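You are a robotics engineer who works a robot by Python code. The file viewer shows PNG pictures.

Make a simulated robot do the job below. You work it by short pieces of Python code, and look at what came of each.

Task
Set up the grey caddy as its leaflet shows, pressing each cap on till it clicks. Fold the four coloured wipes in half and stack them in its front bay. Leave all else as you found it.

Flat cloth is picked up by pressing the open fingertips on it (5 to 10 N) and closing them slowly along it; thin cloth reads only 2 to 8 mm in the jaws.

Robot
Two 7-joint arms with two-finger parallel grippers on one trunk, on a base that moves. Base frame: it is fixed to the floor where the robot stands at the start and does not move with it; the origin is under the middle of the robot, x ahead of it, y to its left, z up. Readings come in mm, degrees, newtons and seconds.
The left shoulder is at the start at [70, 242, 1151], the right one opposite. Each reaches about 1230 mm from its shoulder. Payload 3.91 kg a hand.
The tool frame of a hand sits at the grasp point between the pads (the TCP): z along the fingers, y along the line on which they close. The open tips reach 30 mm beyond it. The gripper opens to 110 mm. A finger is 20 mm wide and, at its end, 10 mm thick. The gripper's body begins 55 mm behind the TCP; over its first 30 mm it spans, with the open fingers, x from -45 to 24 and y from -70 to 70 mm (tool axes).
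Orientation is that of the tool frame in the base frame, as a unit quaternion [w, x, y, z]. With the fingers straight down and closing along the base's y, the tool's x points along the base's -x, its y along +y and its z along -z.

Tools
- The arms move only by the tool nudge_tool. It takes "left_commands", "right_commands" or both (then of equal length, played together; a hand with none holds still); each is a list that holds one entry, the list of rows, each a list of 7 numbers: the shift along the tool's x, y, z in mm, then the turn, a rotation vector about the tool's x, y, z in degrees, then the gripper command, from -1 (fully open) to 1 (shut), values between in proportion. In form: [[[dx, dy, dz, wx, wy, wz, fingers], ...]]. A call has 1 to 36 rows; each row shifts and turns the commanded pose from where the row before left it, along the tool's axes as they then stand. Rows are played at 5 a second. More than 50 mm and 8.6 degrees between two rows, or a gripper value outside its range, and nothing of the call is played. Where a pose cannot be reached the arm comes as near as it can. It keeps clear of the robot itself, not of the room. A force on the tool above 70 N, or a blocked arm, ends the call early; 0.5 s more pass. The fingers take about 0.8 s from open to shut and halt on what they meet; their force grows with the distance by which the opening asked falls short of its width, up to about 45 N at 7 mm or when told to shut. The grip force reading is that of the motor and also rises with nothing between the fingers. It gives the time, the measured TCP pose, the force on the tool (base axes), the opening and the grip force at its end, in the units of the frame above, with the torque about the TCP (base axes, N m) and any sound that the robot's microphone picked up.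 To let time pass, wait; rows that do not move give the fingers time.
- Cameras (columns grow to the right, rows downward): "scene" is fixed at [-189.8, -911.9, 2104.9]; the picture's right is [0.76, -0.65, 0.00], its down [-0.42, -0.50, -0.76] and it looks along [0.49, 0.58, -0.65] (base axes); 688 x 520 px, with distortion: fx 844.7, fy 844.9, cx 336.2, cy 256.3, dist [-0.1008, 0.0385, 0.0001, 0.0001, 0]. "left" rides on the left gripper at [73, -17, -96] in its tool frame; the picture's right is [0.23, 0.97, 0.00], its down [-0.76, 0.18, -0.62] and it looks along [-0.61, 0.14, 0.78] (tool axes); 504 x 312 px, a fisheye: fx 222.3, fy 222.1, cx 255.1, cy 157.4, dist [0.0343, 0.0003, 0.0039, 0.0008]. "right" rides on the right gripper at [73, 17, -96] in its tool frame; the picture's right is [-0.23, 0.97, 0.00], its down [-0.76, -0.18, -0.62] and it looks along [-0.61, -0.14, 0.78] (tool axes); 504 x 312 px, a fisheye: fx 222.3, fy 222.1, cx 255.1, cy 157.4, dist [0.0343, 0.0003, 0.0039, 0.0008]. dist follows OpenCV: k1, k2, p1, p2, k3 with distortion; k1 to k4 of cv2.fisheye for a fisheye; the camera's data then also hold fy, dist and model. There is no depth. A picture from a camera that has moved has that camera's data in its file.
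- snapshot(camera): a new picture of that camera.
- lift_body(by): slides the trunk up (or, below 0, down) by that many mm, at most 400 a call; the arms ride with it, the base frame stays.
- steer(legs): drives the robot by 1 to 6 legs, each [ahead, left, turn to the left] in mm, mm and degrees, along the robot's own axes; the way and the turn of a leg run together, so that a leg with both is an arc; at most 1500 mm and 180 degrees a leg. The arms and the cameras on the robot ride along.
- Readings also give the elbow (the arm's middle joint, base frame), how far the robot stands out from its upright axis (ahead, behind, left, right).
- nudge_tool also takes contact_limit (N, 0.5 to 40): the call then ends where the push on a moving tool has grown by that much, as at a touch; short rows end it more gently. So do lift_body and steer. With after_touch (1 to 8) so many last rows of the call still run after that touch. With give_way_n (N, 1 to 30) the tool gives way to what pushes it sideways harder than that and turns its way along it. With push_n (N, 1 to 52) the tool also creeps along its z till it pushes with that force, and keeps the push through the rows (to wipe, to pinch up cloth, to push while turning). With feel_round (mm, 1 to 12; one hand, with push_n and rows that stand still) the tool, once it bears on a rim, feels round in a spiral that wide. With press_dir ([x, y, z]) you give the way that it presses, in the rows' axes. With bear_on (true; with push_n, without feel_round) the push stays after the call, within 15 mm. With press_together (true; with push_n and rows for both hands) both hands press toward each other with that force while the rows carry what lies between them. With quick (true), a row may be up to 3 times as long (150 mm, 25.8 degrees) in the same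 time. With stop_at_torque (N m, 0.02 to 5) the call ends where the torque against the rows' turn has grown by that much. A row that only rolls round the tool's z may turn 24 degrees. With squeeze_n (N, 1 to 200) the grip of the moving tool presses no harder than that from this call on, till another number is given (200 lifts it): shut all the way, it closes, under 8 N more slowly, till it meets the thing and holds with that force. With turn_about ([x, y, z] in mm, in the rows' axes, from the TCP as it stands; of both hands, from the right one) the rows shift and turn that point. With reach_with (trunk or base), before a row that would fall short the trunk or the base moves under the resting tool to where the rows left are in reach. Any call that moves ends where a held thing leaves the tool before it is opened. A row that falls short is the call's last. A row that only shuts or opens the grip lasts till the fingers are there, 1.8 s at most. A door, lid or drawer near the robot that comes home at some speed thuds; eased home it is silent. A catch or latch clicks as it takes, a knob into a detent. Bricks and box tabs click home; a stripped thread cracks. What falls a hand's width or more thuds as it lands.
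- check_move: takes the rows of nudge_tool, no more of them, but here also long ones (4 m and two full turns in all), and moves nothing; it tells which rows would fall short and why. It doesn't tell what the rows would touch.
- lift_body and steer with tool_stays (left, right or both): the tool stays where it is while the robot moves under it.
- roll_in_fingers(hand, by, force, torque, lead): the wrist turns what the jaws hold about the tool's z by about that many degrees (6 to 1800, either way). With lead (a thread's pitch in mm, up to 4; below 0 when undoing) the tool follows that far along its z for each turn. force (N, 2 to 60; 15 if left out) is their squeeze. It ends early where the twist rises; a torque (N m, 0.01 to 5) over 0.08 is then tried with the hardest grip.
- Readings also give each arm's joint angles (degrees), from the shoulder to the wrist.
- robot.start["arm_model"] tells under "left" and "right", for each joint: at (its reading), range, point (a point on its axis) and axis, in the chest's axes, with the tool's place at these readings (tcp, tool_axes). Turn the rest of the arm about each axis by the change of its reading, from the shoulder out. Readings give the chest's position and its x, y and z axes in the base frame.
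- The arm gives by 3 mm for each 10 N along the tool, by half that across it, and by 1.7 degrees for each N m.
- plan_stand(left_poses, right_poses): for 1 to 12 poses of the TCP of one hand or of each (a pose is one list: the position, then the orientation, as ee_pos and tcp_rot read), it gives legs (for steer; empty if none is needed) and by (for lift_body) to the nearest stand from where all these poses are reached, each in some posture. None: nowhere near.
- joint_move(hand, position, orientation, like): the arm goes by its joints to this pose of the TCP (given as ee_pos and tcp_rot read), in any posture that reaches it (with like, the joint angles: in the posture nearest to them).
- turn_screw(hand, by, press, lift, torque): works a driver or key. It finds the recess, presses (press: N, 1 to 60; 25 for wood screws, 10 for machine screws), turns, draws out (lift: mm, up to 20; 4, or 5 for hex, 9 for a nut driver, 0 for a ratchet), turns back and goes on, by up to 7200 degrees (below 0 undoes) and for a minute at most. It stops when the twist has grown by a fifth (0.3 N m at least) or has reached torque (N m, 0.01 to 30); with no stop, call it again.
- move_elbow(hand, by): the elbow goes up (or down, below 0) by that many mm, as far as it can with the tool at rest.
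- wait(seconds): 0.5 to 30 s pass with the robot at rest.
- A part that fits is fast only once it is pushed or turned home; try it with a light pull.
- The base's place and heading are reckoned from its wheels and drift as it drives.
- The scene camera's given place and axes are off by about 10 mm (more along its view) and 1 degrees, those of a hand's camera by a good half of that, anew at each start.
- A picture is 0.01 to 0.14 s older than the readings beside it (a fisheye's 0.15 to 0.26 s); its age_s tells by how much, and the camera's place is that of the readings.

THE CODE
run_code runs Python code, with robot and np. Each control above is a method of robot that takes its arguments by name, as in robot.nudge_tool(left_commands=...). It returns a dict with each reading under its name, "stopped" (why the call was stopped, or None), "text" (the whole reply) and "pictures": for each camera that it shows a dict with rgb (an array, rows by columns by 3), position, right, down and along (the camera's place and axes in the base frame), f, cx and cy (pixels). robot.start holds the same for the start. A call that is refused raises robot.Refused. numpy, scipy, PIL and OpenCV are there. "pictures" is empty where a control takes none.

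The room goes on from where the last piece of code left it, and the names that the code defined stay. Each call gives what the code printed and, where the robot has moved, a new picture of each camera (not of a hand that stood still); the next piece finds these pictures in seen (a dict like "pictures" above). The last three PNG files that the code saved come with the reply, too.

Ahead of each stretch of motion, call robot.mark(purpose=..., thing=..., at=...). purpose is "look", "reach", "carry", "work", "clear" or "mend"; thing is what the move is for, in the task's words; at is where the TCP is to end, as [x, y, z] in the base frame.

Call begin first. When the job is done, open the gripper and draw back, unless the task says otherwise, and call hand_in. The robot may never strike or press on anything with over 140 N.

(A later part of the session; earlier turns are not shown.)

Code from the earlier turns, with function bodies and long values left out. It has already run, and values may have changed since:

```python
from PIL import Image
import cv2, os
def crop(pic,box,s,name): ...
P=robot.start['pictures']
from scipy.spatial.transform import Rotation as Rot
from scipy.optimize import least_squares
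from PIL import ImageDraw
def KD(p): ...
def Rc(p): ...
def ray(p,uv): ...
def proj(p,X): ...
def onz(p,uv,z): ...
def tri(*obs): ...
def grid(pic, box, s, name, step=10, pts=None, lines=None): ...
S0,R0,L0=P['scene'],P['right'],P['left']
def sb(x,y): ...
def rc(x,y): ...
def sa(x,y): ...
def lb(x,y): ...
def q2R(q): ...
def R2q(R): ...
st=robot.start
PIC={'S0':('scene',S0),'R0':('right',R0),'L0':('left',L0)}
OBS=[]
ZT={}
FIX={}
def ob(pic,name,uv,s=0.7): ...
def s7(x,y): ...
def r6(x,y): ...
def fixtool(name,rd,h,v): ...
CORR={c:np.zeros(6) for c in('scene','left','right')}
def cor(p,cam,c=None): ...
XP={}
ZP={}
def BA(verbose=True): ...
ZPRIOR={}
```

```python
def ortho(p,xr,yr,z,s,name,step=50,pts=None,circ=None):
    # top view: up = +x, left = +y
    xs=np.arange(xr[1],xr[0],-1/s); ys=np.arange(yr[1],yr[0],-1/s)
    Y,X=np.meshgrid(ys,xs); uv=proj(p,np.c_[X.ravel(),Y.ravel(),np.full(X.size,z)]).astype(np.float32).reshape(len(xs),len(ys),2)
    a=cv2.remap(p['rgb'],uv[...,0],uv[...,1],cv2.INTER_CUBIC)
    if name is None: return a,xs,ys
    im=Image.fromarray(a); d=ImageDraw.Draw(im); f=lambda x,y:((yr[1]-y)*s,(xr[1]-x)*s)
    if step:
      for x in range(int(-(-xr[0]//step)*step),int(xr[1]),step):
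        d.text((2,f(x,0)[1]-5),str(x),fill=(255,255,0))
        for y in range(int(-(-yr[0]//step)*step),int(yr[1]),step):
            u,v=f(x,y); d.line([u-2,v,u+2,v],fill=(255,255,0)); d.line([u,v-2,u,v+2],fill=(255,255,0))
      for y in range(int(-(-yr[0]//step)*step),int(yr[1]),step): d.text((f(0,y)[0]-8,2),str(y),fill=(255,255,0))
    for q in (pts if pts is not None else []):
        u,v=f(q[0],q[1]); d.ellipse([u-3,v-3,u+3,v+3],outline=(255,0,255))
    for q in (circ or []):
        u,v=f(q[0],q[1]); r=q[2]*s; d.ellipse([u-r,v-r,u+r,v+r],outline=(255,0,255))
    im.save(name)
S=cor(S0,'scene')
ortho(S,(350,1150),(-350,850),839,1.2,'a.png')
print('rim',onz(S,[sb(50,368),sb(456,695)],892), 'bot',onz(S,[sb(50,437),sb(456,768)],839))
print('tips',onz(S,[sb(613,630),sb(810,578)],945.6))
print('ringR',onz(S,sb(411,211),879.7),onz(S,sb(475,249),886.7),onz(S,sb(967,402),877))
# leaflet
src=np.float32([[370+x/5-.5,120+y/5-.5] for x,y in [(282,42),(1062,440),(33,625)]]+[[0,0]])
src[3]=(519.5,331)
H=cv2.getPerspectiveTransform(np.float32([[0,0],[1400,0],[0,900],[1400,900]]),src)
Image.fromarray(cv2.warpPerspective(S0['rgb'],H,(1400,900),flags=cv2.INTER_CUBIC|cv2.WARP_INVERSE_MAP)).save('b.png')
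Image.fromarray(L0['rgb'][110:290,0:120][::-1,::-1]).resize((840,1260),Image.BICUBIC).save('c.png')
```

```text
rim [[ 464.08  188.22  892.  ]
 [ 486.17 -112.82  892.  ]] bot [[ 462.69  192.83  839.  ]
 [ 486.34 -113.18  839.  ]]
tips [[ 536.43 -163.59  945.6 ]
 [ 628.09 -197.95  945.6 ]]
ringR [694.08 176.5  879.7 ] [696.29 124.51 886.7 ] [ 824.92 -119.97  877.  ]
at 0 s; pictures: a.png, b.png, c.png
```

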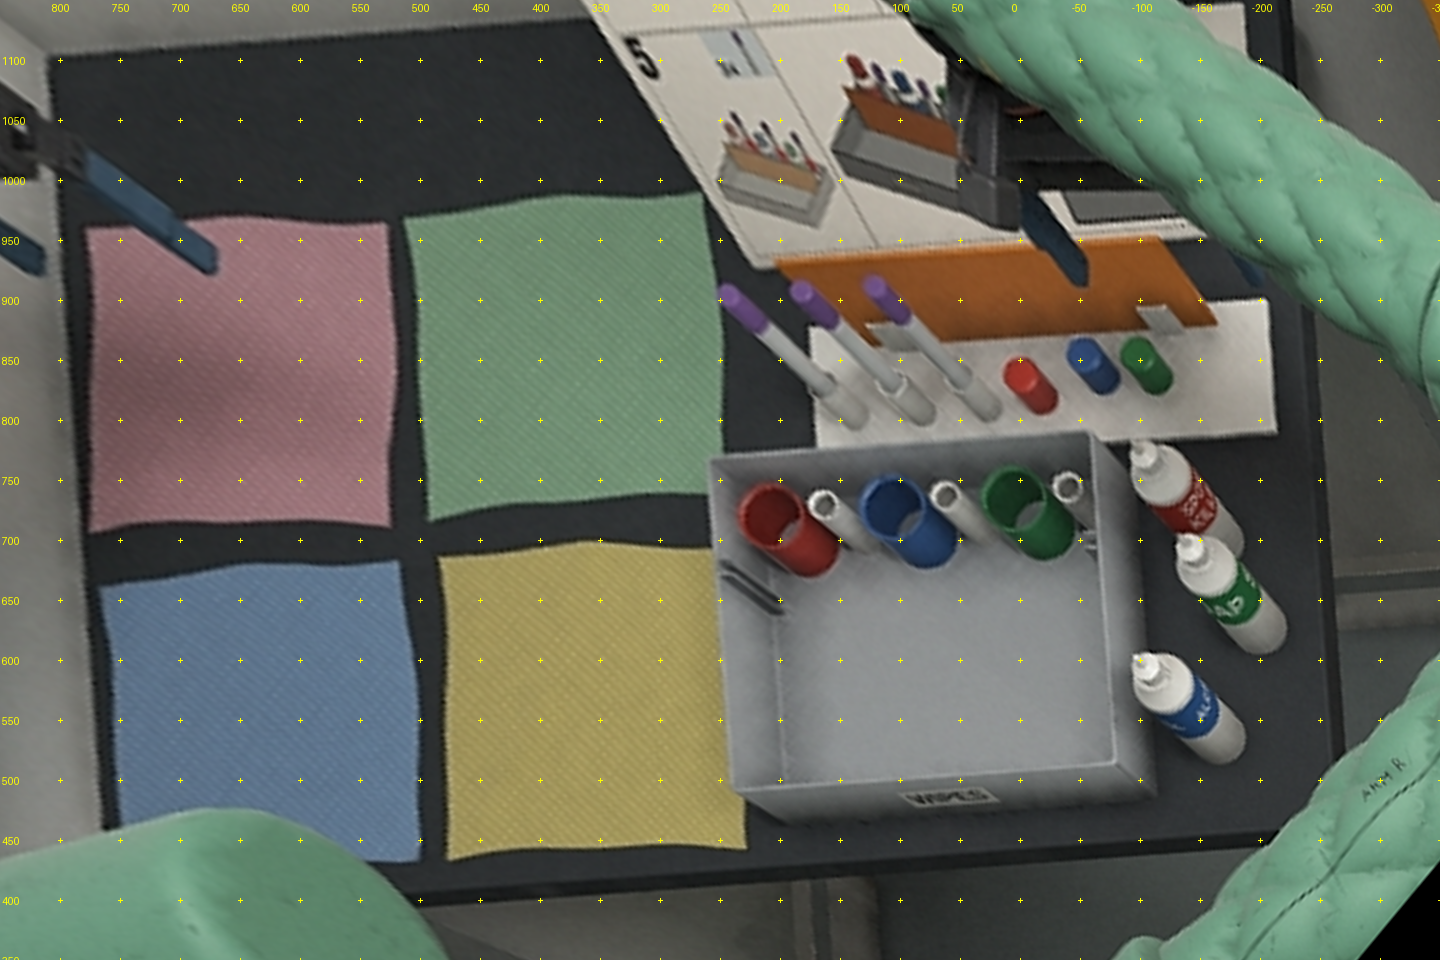

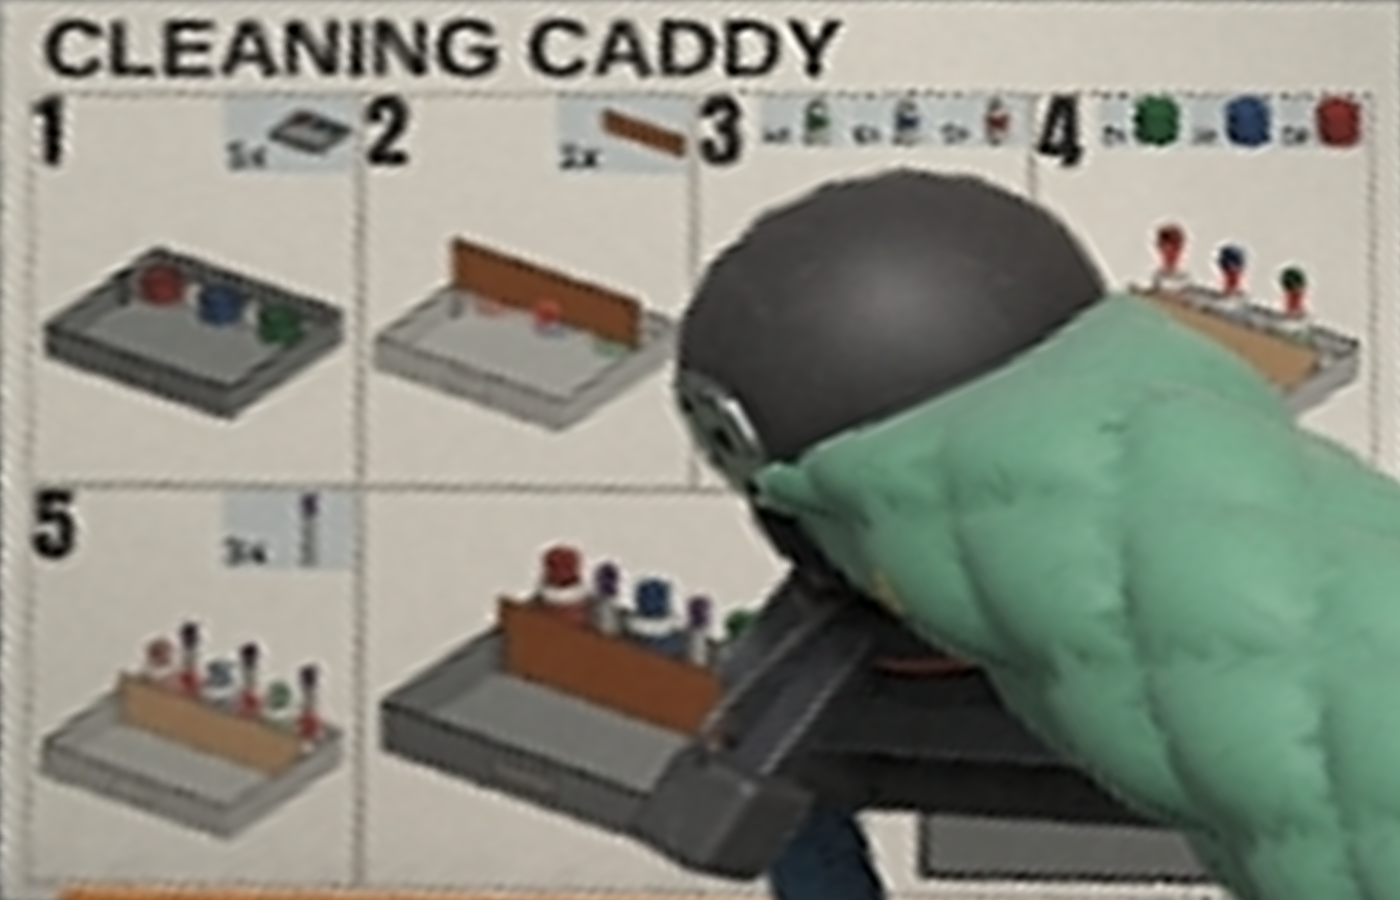

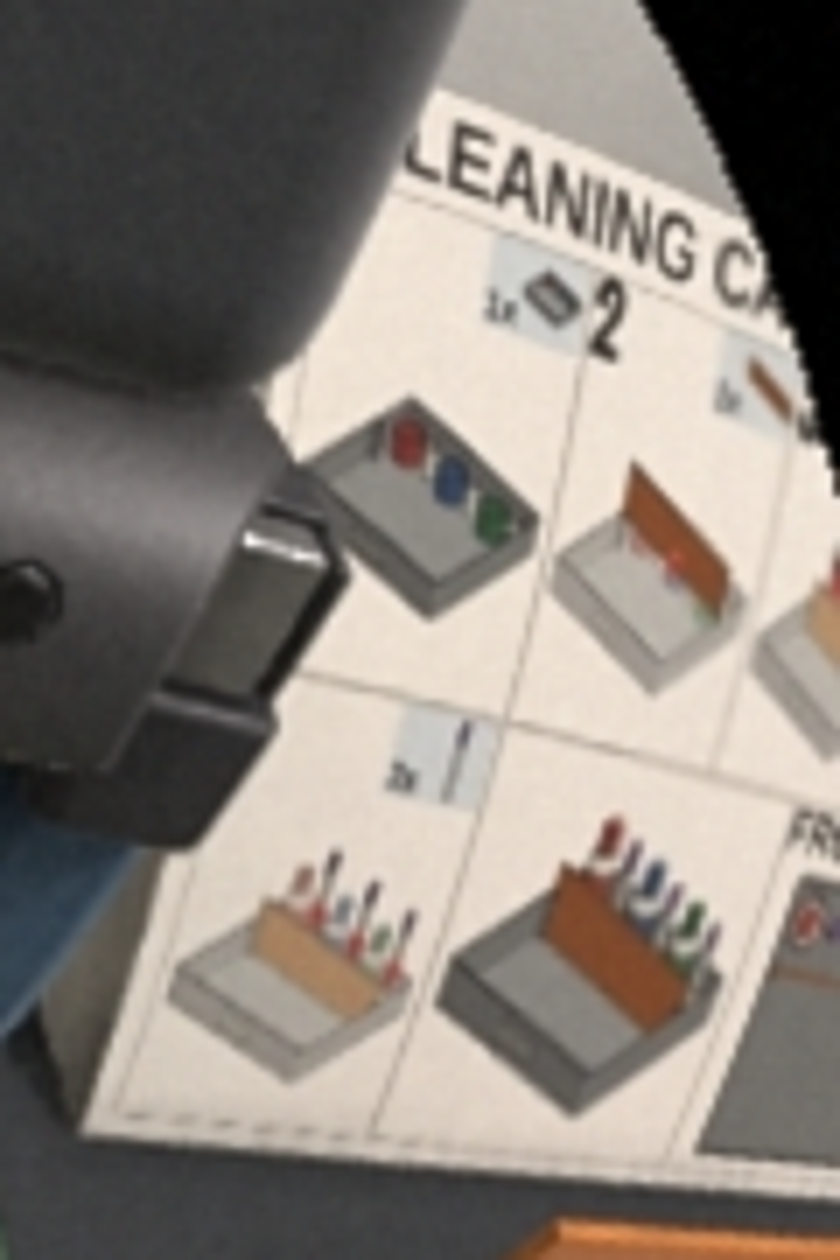

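```python
a=np.clip(255*(S0['rgb']/255.)**0.6,0,255).astype(np.uint8); Sg=dict(S0); Sg['rgb']=a
grid(Sg,(60,230,360,480),4,'a.png',20)
grid(Sg,(400,100,688,520),3,'b.png',20)
grid(R0,(0,0,320,312),4,'c.png',20)
```

```text
at 0 s; pictures: a.png, b.png, c.png
```

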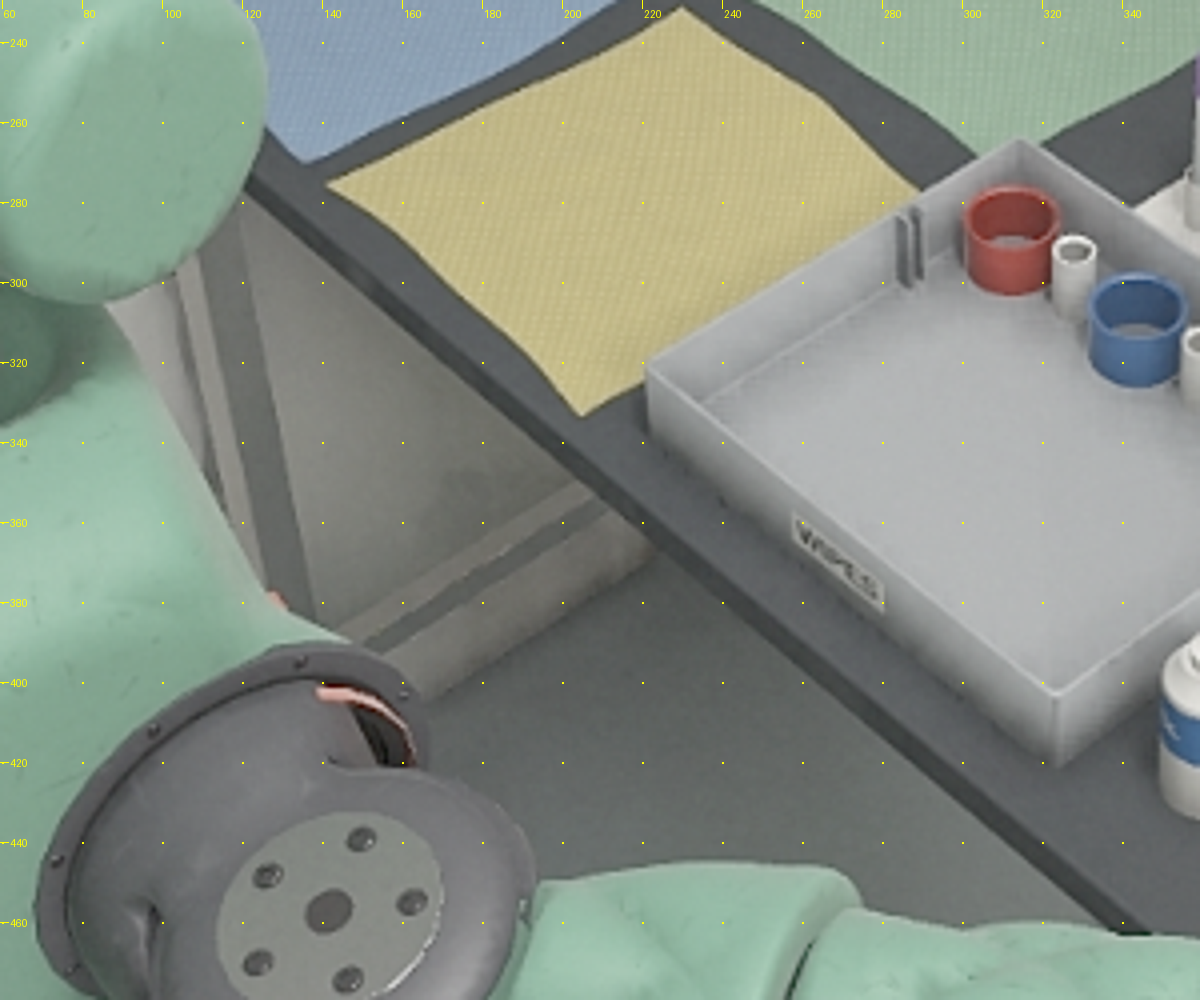

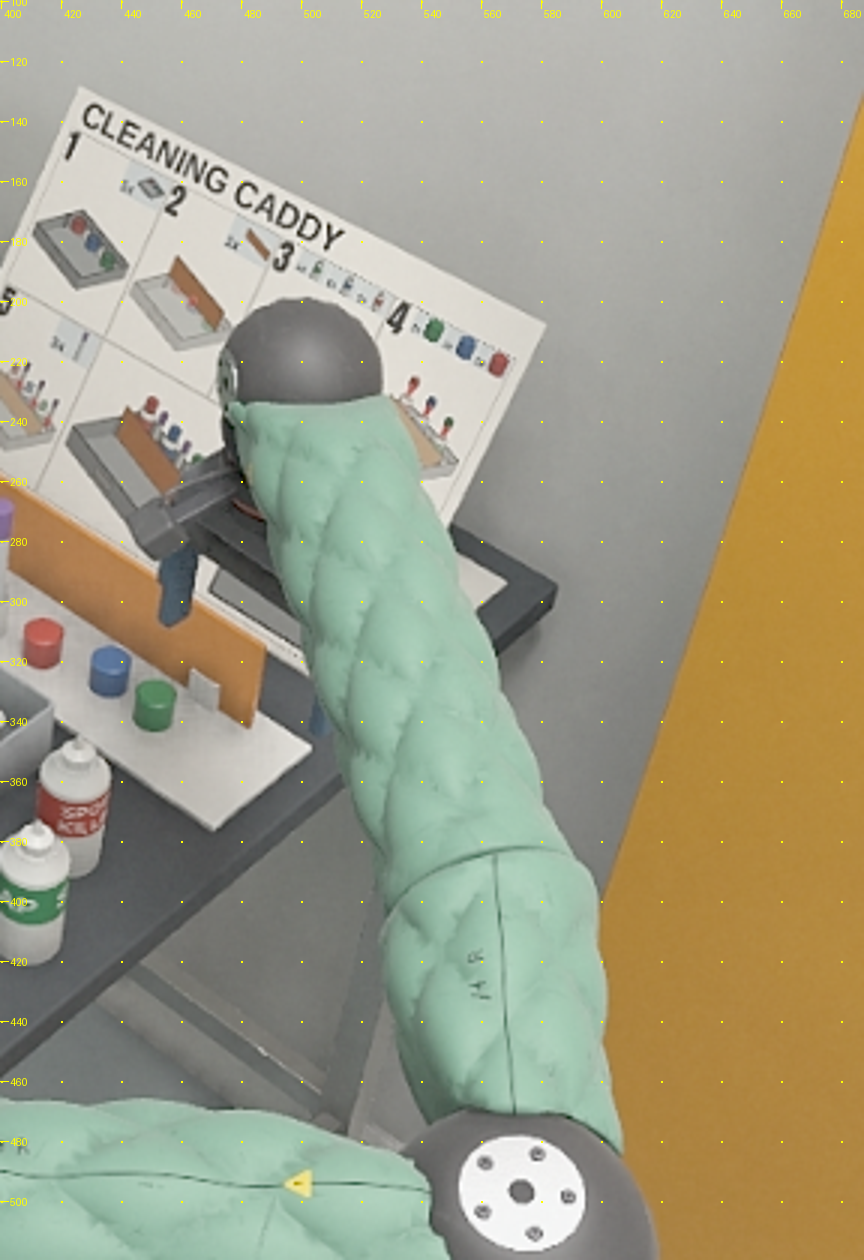

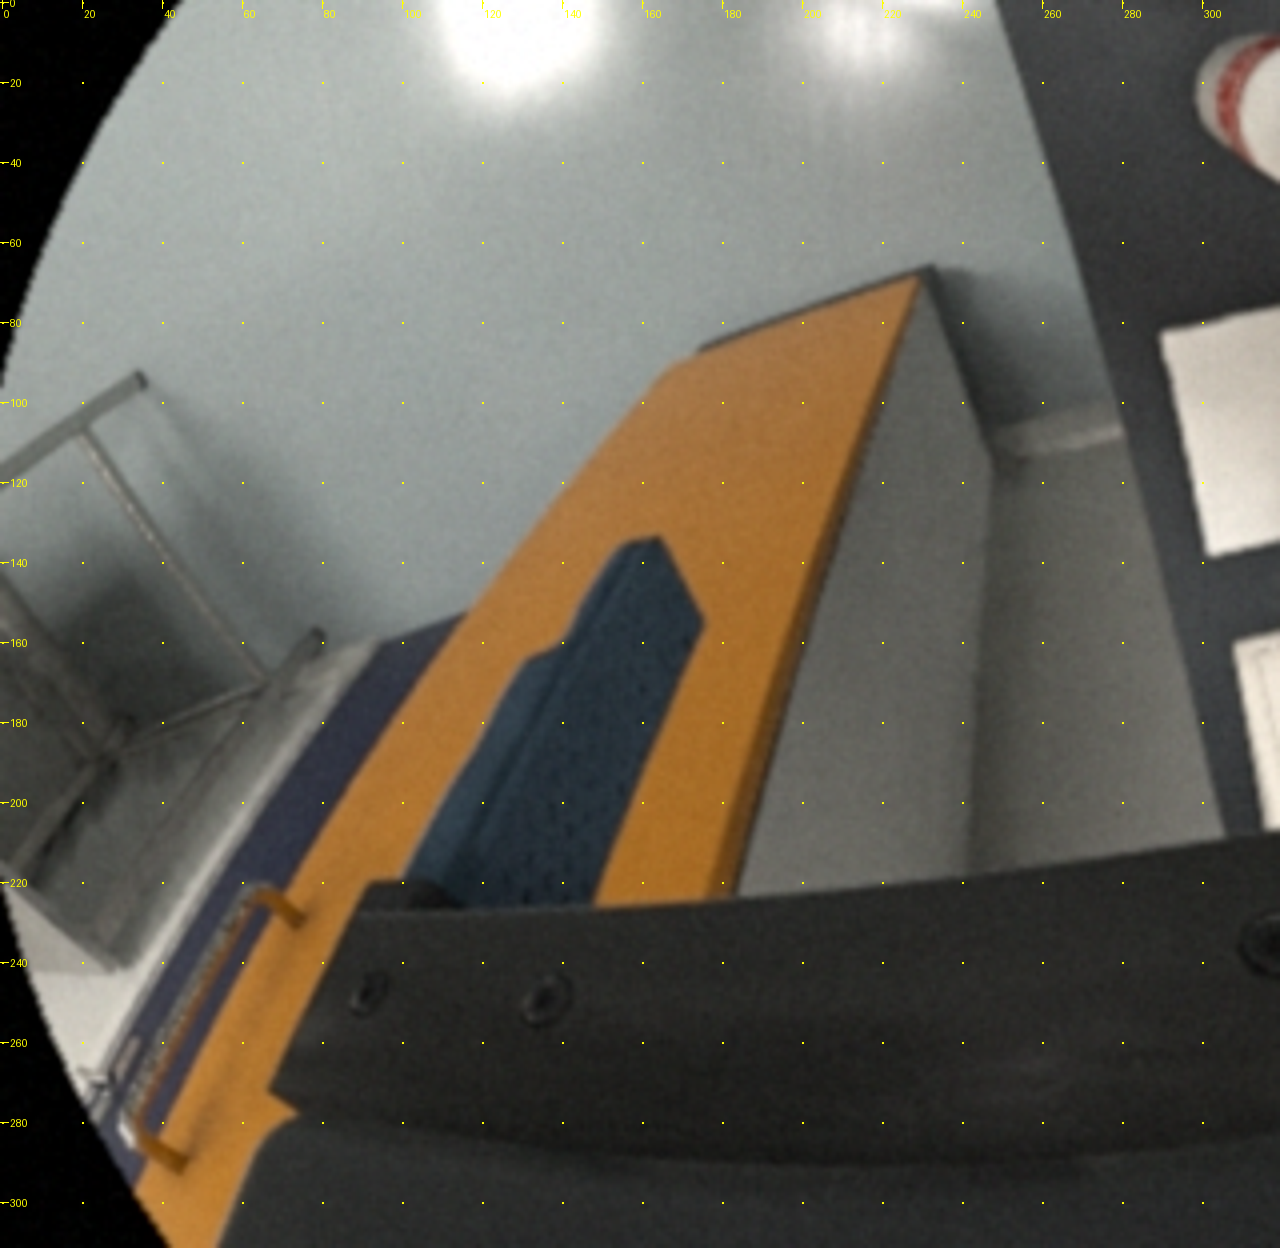

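```python
Rr=cor(R0,'right'); Ll=cor(L0,'left')
print('wall foot',onz(S,[(167,404),(222,371)],0))
print('cab foot',onz(Rr,[(233,65),(174,86),(247,110),(276,100)],0))
print('table',onz(S,[(284,122),(585,294),(92,213),(122,273),(346,462)],839))
DOWN=[0,0,1,0]
def Rz(a): return Rot.from_euler('z',a,degrees=True).as_matrix()
RD=q2R(DOWN)
def Rd(yaw): return Rz(yaw)@RD   # yaw 0: camera on the robot's side, closing along y
for nm,c in [('yellow',(568,354)),('blue',(555,634)),('green',(858,378)),('pink',(840,650))]:
    try:
        r=robot.plan_stand(left_poses=[[c[0],c[1]+90,869]+R2q(Rd(-90))],right_poses=[[c[0],c[1]-90,869]+R2q(Rd(90))]); print(nm,r)
    except Exception as e: print(nm,e)
grid(S0,(270,265,340,320),14,'a.png',10)
grid(S0,(360,315,430,375),14,'b.png',10)
grid(S0,(335,335,450,445),10,'c.png',10)
```

```text
wall foot [[582.48 786.57   0.  ]
 [802.75 793.57   0.  ]]
cab foot [[ 937.02 -429.15    0.  ]
 [ 962.98 -792.39    0.  ]
 [1218.94 -421.5     0.  ]
 [1192.23 -243.38    0.  ]]
table [[1104.07  812.78  839.  ]
 [1176.08 -210.18  839.  ]
 [ 459.5   765.61  839.  ]
 [ 404.19  513.39  839.  ]
 [ 457.68 -212.11  839.  ]]
yellow {'stopped': None, 'text': 'legs: []\nby: 0.0', 'legs': [], 'by': 0.0, 'pictures': {}}
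blue {'stopped': None, 'text': 'legs: [[75.0, 75.0, 0.0]]\nby: 0.0', 'legs': [[75.0, 75.0, 0.0]], 'by': 0.0, 'pictures': {}}
green {'stopped': None, 'text': 'legs: [[150.0, 0.0, 0.0]]\nby: 0.0', 'legs': [[150.0, 0.0, 0.0]], 'by': 0.0, 'pictures': {}}
pink {'stopped': None, 'text': 'legs: [[225.0, 225.0, 0.0]]\nby: 0.0', 'legs': [[225.0, 225.0, 0.0]], 'by': 0.0, 'pictures': {}}
at 0 s; pictures: scene, a.png, b.png, c.png
```

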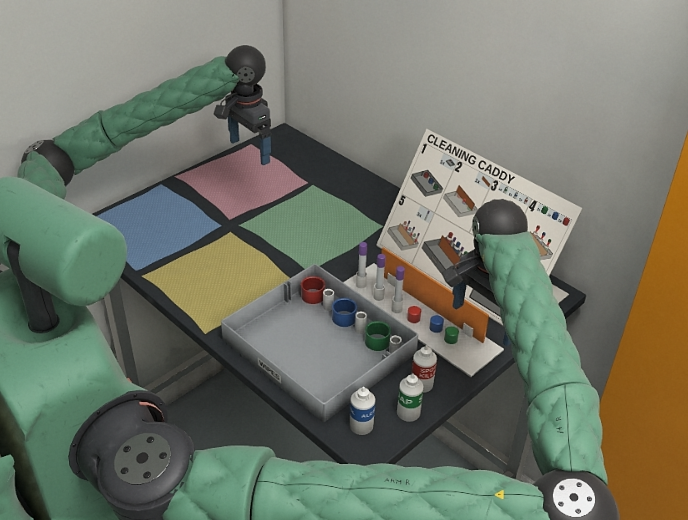

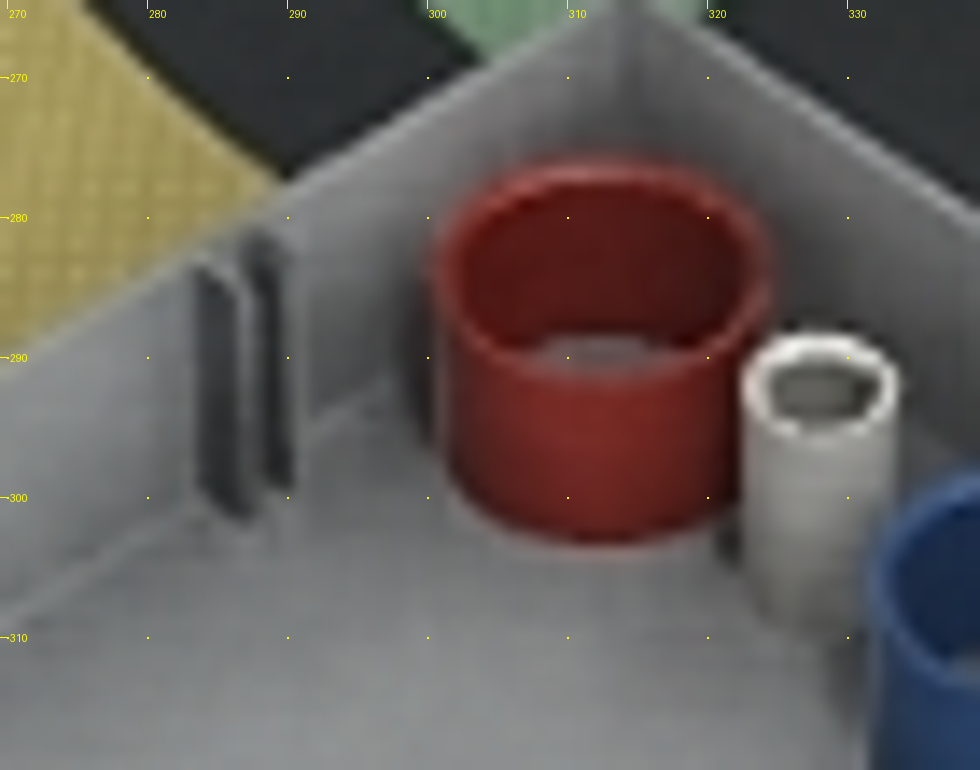

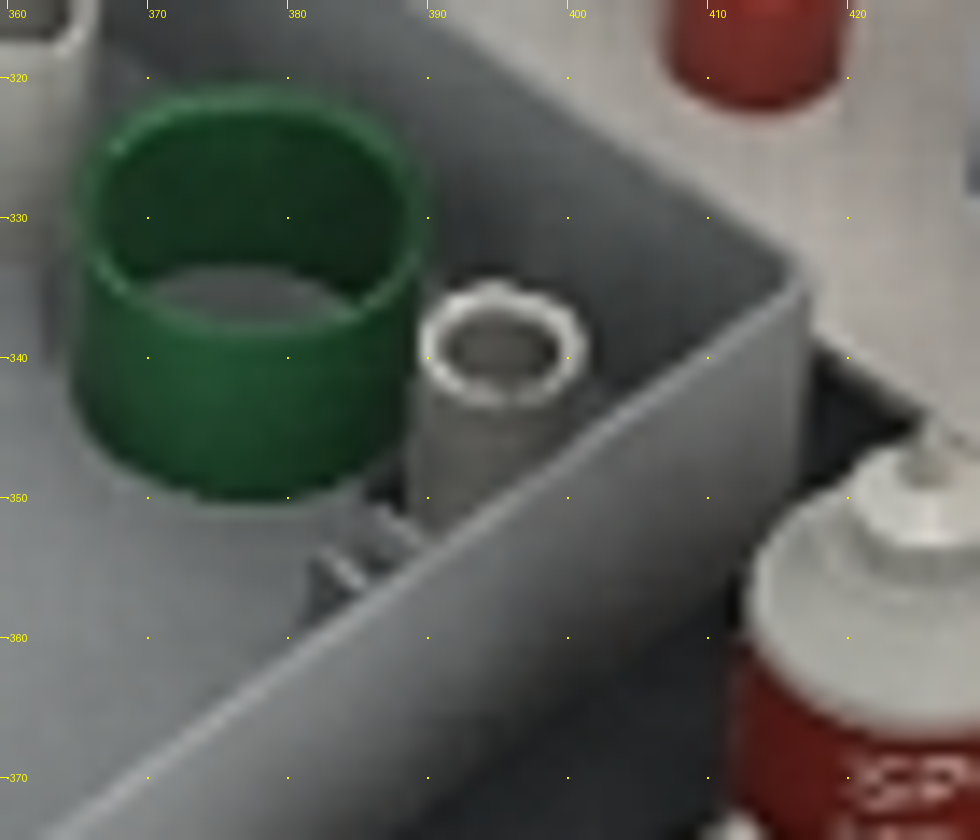

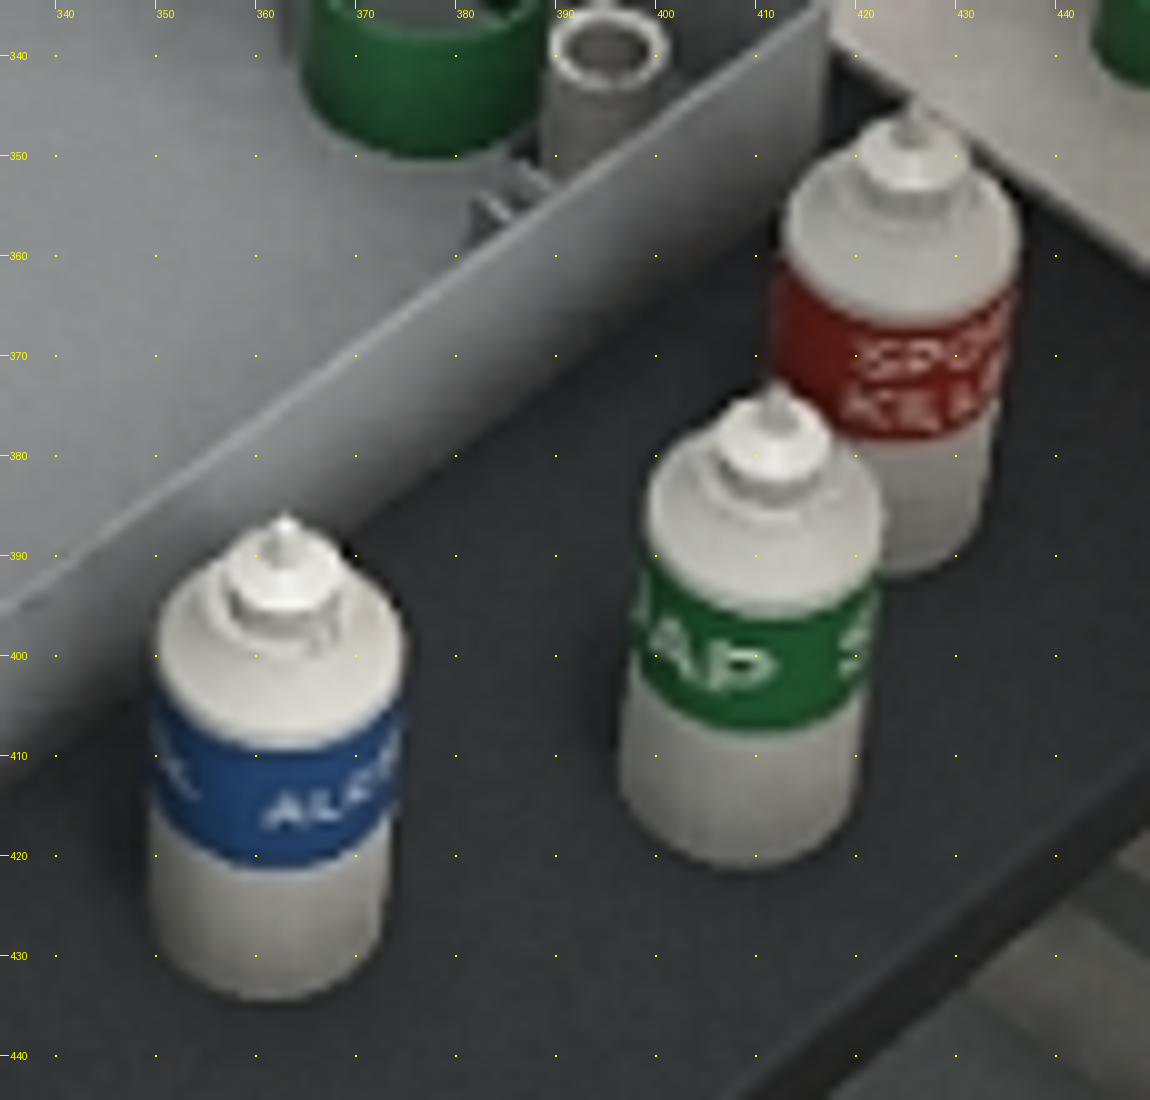

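```python
from scipy.interpolate import PchipInterpolator
ST=dict(robot.start)
def upd(r):
    global ST
    ST.update({k:v for k,v in r.items() if k!='pictures'}); return r
def pose(h): return np.array(ST[h+'_ee_pos'],float),q2R(ST[h+'_tcp_rot'])
def yaw(h):
    R=pose(h)[1]; return np.degrees(np.arctan2(-R[1,0],-R[0,0]))
def g(op): return float(np.clip(1-2*op/110,-1,1))
GR={'left':-1.,'right':-1.}
def samples(h,wps,v=42,w=7.5,n=None,ease=True,start=None):
    # wps: list of (pos,R or yaw or None,grip or None); smooth path through them
    p0,R0_=start if start is not None else pose(h); Ps=[p0];Rs=[R0_];Gs=[GR[h]]
    for q in wps:
        Ps.append(np.array(q[0],float)); r=q[1] if len(q)>1 else None
        Rs.append(Rs[-1] if r is None else (Rd(r) if np.ndim(r)==0 else np.array(r)))
        Gs.append(q[2] if len(q)>2 and q[2] is not None else Gs[-1])
    rv=[np.zeros(3)]
    for R in Rs[1:]: rv.append(Rot.from_matrix(R@R0_.T).as_rotvec())
    L=[0]
    for i in range(1,len(Ps)): L.append(L[-1]+max(np.linalg.norm(Ps[i]-Ps[i-1])/v,np.degrees(np.linalg.norm(rv[i]-rv[i-1]))/w,0.3))
    f=PchipInterpolator(L,np.c_[Ps,rv,Gs])
    N=n or int(np.ceil(L[-1]+(1.5 if ease else 0)))
    while True:
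        k=np.arange(1,N+1); sp=np.minimum(np.minimum(k,N+1-k)/2.5,1) if ease else np.ones(N)
        t=np.cumsum(sp)/sp.sum()*L[-1]; Y=f(t)
        out=[(y[:3],Rot.from_rotvec(y[3:6]).as_matrix()@R0_,float(np.clip(y[6],-1,1))) for y in Y]
        rr=np.array(torows(h,out,start))
        if n or (np.linalg.norm(rr[:,:3],axis=1).max()<49.5 and np.linalg.norm(rr[:,3:6],axis=1).max()<8.5): return out
        N+=1
def torows(h,sm,start=None):
    p,R=start if start is not None else pose(h); rows=[]
    for q,Q,gg in sm:
        rows.append([*map(float,R.T@(q-p)),*map(float,Rot.from_matrix(R.T@Q).as_rotvec(degrees=True)),float(gg)]); p,R=q,Q
    return rows
def show(r,hs=('left','right')):
    print('t',r.get('time_s'),'stopped:',r['stopped'])
    for h in hs: print(' ',h,np.array(ST[h+'_ee_pos']),'yaw %.1f'%yaw(h),'tilt',(pose(h)[1][:2,2]*57.3).round(1),'F',ST[h+'_ft_force'],'T',ST[h+'_ft_torque'],'op',ST[h+'_opening'],'gf',ST[h+'_gripper_force'],'elb',ST[h+'_elbow'],'q',ST[h+'_joint angles'])
    known=set(robot.start.keys())
    for l in r['text'].split('\n'):
        if l.split(':')[0] not in known and l.strip(): print('  >',l)
def play(rows,quiet=False,**kw):
    r=upd(robot.nudge_tool(**{h+'_commands':[x] for h,x in rows.items()},**kw))
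    for h,x in rows.items(): GR[h]=x[-1][6]
    if not quiet: show(r,tuple(rows))
    return r
def plan(d,**kw):
    n=kw.pop('n',None) or max(len(samples(h,w_,**kw)) for h,w_ in d.items())
    return {h:torows(h,samples(h,w_,n=n,**kw)) for h,w_ in d.items()}
def go(h,wps,v=42,w=7.5,ease=True,hold=0,**kw):
    rows=plan({h:wps},v=v,w=w,ease=ease)
    rows[h]+= [[0,0,0,0,0,0,rows[h][-1][6]]]*hold
    return play(rows,**kw)
def chk(d,**kw):
    rows=plan(d,**kw); r=robot.check_move(**{h+'_commands':[x] for h,x in rows.items()}); print(len(list(rows.values())[0]),r['text'])
def snap(cam,key=None):
    r=robot.snapshot(camera=cam); p=r['pictures'][cam]
    if key: PIC[key]=(cam,p)
    return p
def cp(key): return cor(PIC[key][1],PIC[key][0])
chk({'left':[((745,250,1030),-75,g(50)),((860,0,1010),-86.4,g(36)),((867,-18.5,922),-86.4)]})
# leaflet plane
print(tri((S,(377.2,244.5)),(Ll,lb(324,384))),tri((Rr,r6(1166,725)),(Ll,lb(324,384))))
print(onz(Rr,r6(172,967),845))
```

```text
25 every row is in reach
(array([925.76, 217.11, 841.68]), [1.3, 1.3]) (array([923.37, 219.6 , 845.12]), [1.5, 1.5])
[ 952.7 -200.1  845. ]
at 0 s; pictures: scene
```

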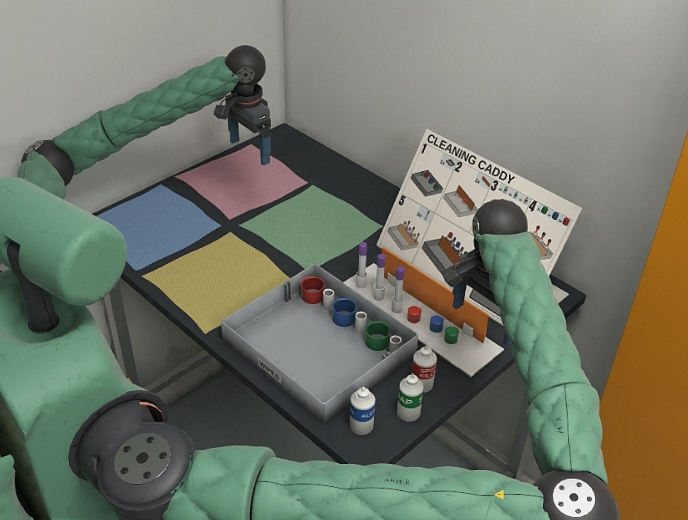

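```python
robot.mark(purpose='reach',thing='divider of the caddy',at=[867,-18,922])
r=play(plan({'left':[((735,200,1025),-80,g(40))],'right':[((630,-200,1035),4,g(70))]}))
PIC['L1']=('left',snap('left'));PIC['R1']=('right',snap('right'));PIC['S1']=('scene',snap('scene'))
grid(cp('L1'),(0,0,504,230),3,'a.png',20,pts=[XP[n] for n in XP if n not in FIX])
grid(cp('R1'),(130,0,504,230),4,'b.png',20,pts=[XP[n] for n in XP if n not in FIX])
Image.fromarray(cv2.warpPerspective(PIC['S1'][1]['rgb'],H,(1400,900),flags=cv2.INTER_CUBIC|cv2.WARP_INVERSE_MAP)).save('c.png')
```

```text
t 4.2 stopped: None
  left [ 733.6  199.5 1026.6] yaw -80.2 tilt [-0.   0.2] F [-0.3, -0.2, 0.0] T [0.01, -0.03, 0.0] op 39.0 gf 0.1 elb [463.0, 613.0, 1114.0] q [83.0, 47.0, -73.0, 110.0, 89.1, -102.6, -17.9]
  right [ 628.5 -201.2 1036.5] yaw 3.8 tilt [0.1 0. ] F [0.2, 0.1, 0.4] T [0.0, 0.01, 0.01] op 71.0 gf 0.1 elb [415.0, -658.0, 1197.0] q [97.5, 53.9, -88.8, 124.1, -82.8, 93.4, -113.4]
  > left joints allow a turn about the tool's z of: [150.0, -190.0]
  > right joints allow a turn about the tool's z of: [290.0, -50.0]
at 4 s; pictures: scene, right, left, a.png, b.png, c.png
```

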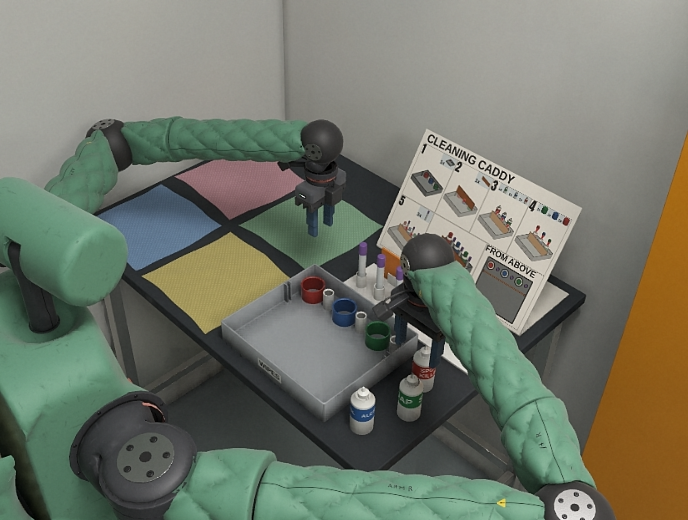

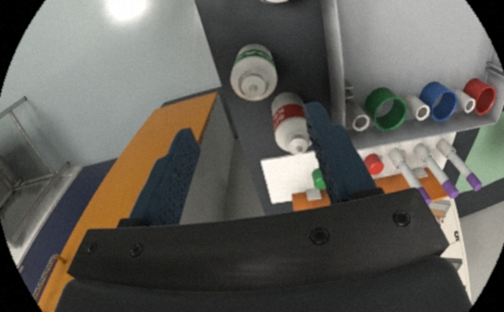

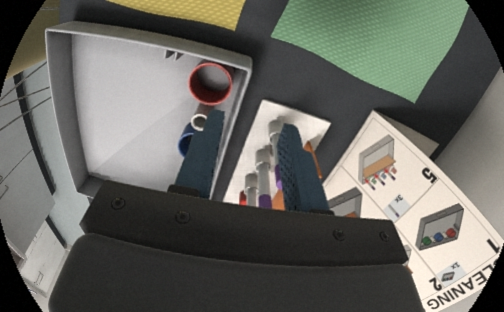

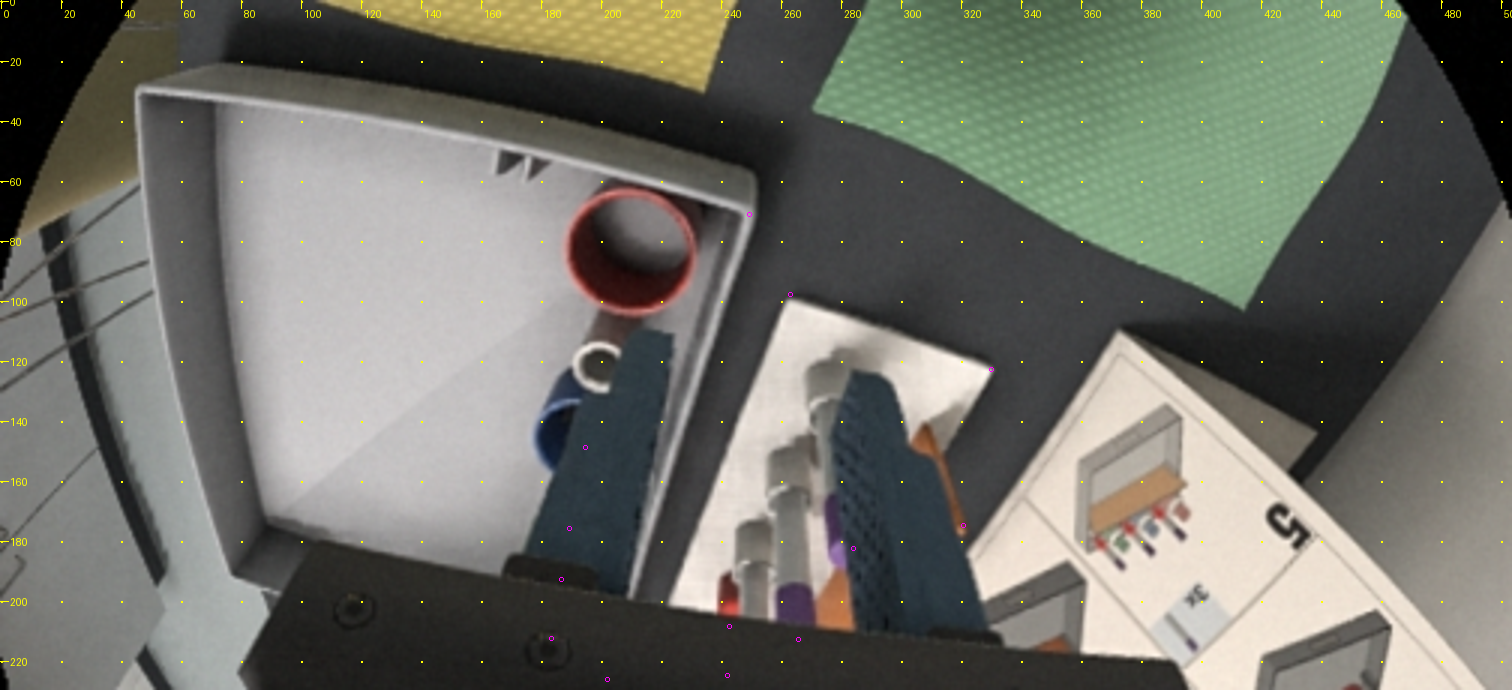

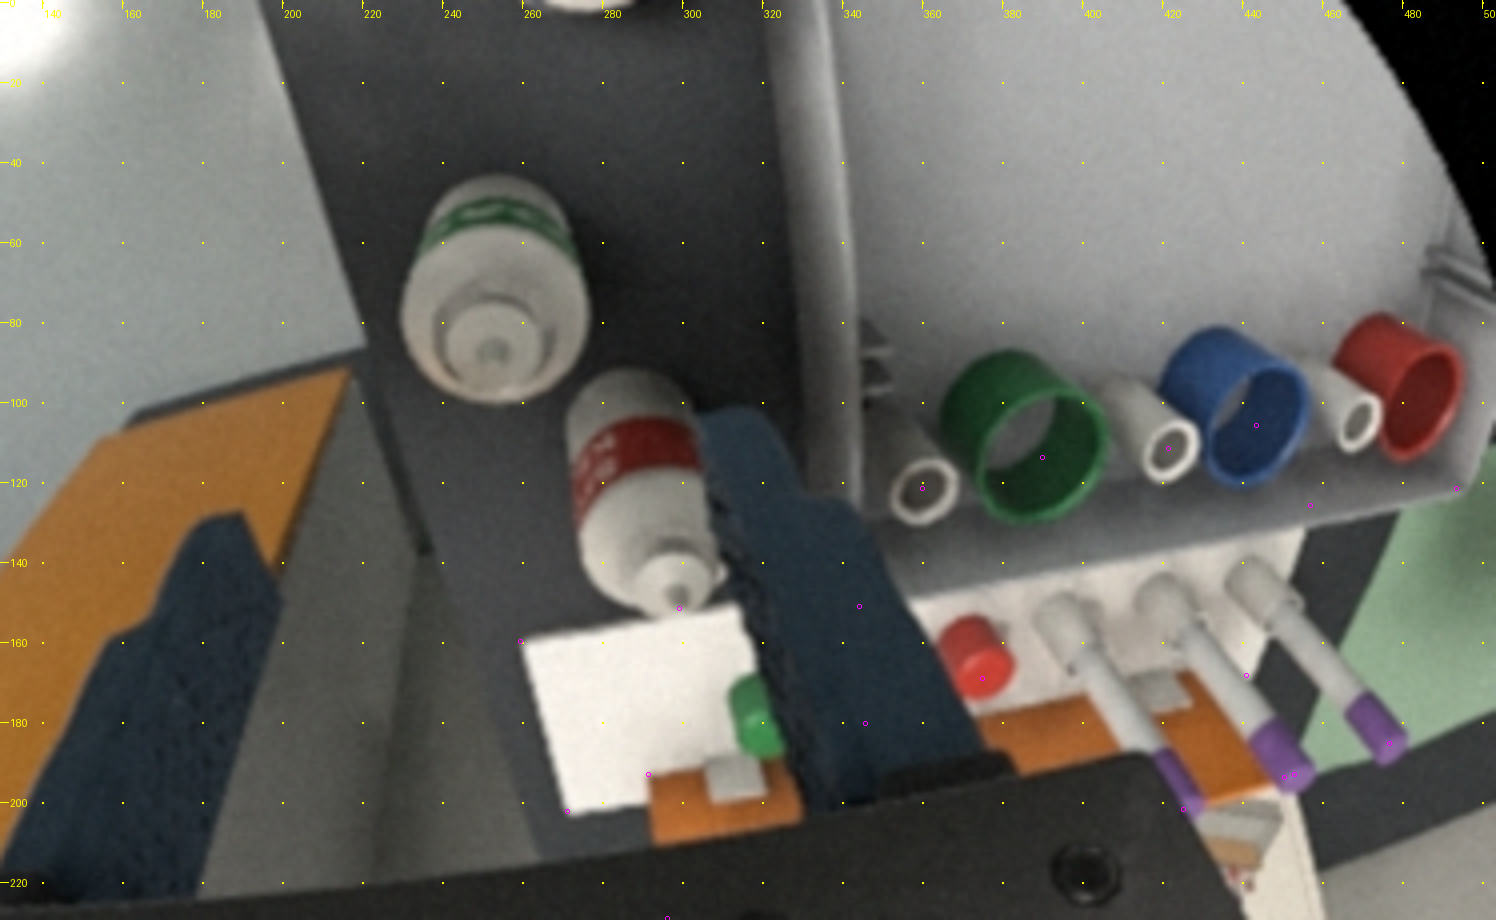

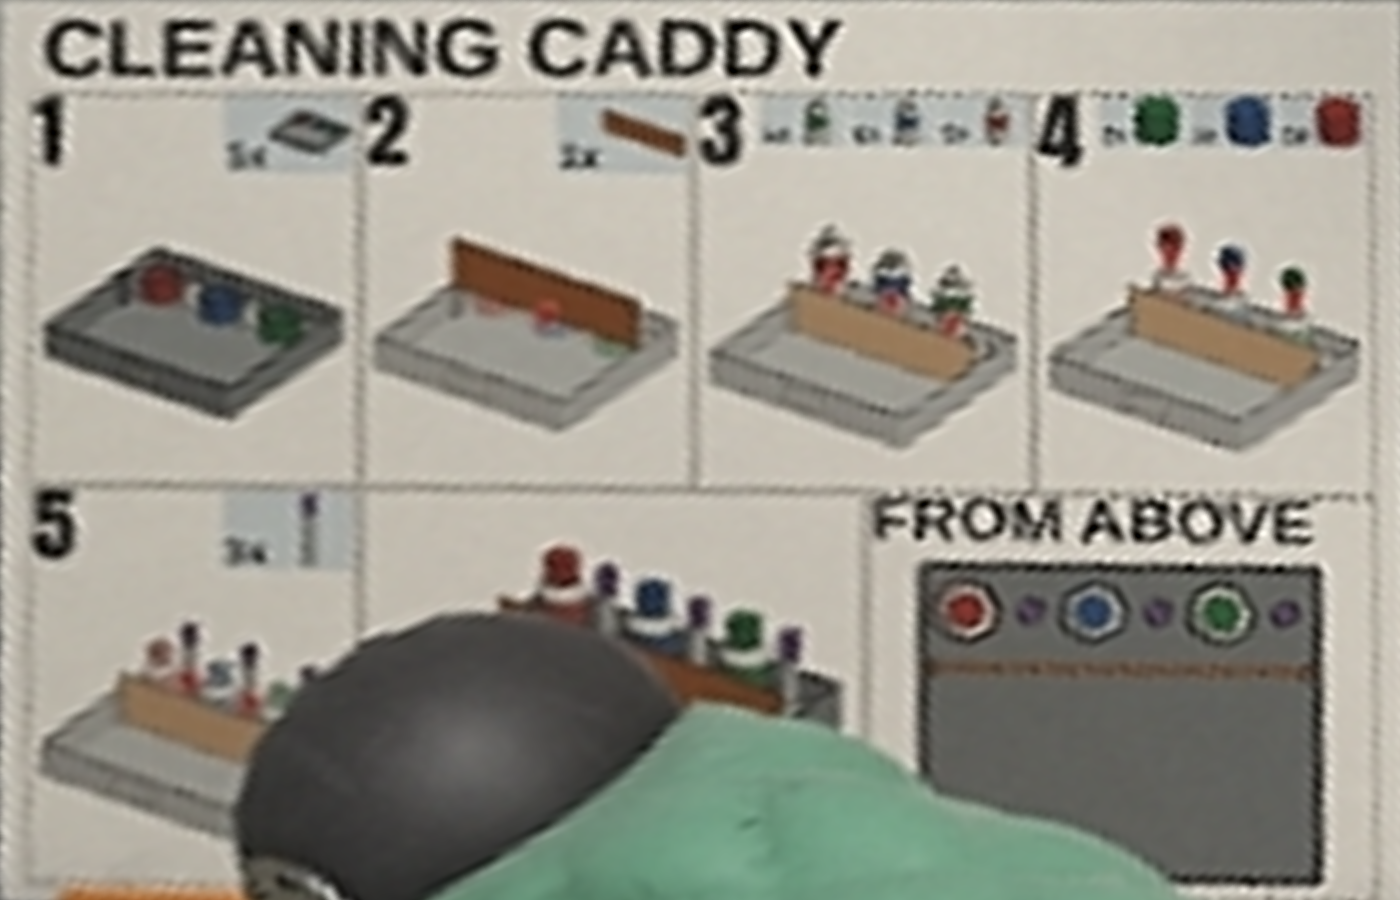

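```python
def multi(items,name,cols=3,step=5):
    ims=[]
    for it in items:
        pic,c,hw,s=it[:4]; box=(int(c[0]-hw),int(c[1]-hw),int(c[0]+hw),int(c[1]+hw))
        grid(pic,box,s,'/tmp/_t.png',step,pts=it[4] if len(it)>4 else None,lines=it[5] if len(it)>5 else None); ims.append(Image.open('/tmp/_t.png').copy())
    W=max(i.width for i in ims)+4;Hh=max(i.height for i in ims)+4
    o=Image.new('RGB',(W*min(cols,len(ims)),Hh*(-(-len(ims)//cols))))
    for k,i in enumerate(ims): o.paste(i,((k%cols)*W,(k//cols)*Hh))
    o.save(name)
def avg(cam,key,n=4):
    ps=[snap(cam) for _ in range(n)]; p=dict(ps[-1]); p['rgb']=np.mean([q['rgb'] for q in ps],0).round().astype(np.uint8); PIC[key]=(cam,p); return p
for c,k in (('left','L1'),('right','R1'),('scene','S1')): 
    p=avg(c,k); print(k,p['position'])
r=robot.snapshot(camera='left'); print(r['text'])
L1,R1,S1=cp('L1'),cp('R1'),cp('S1')
multi([(L1,(174,54),16,15),(R1,(347,92),16,15),(R1,(488,70),16,15),(L1,(247,68),16,15),(L1,(52,32),16,15),(L1,(312,160),24,10)],'a.png')
multi([(R1,(390,113),24,10),(R1,(440,106),24,10),(R1,(478,102),24,10),(R1,(360,122),24,10),(L1,(210,83),24,10),(L1,(199,122),24,10)],'b.png')
```

```text
L1 [ 705.6  268.  1122.4]
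R1 [ 555.1 -189.2 1132.6]
S1 [-189.8 -911.9 2104.9]
taken
at 4 s; pictures: a.png, _t.png, b.png
```

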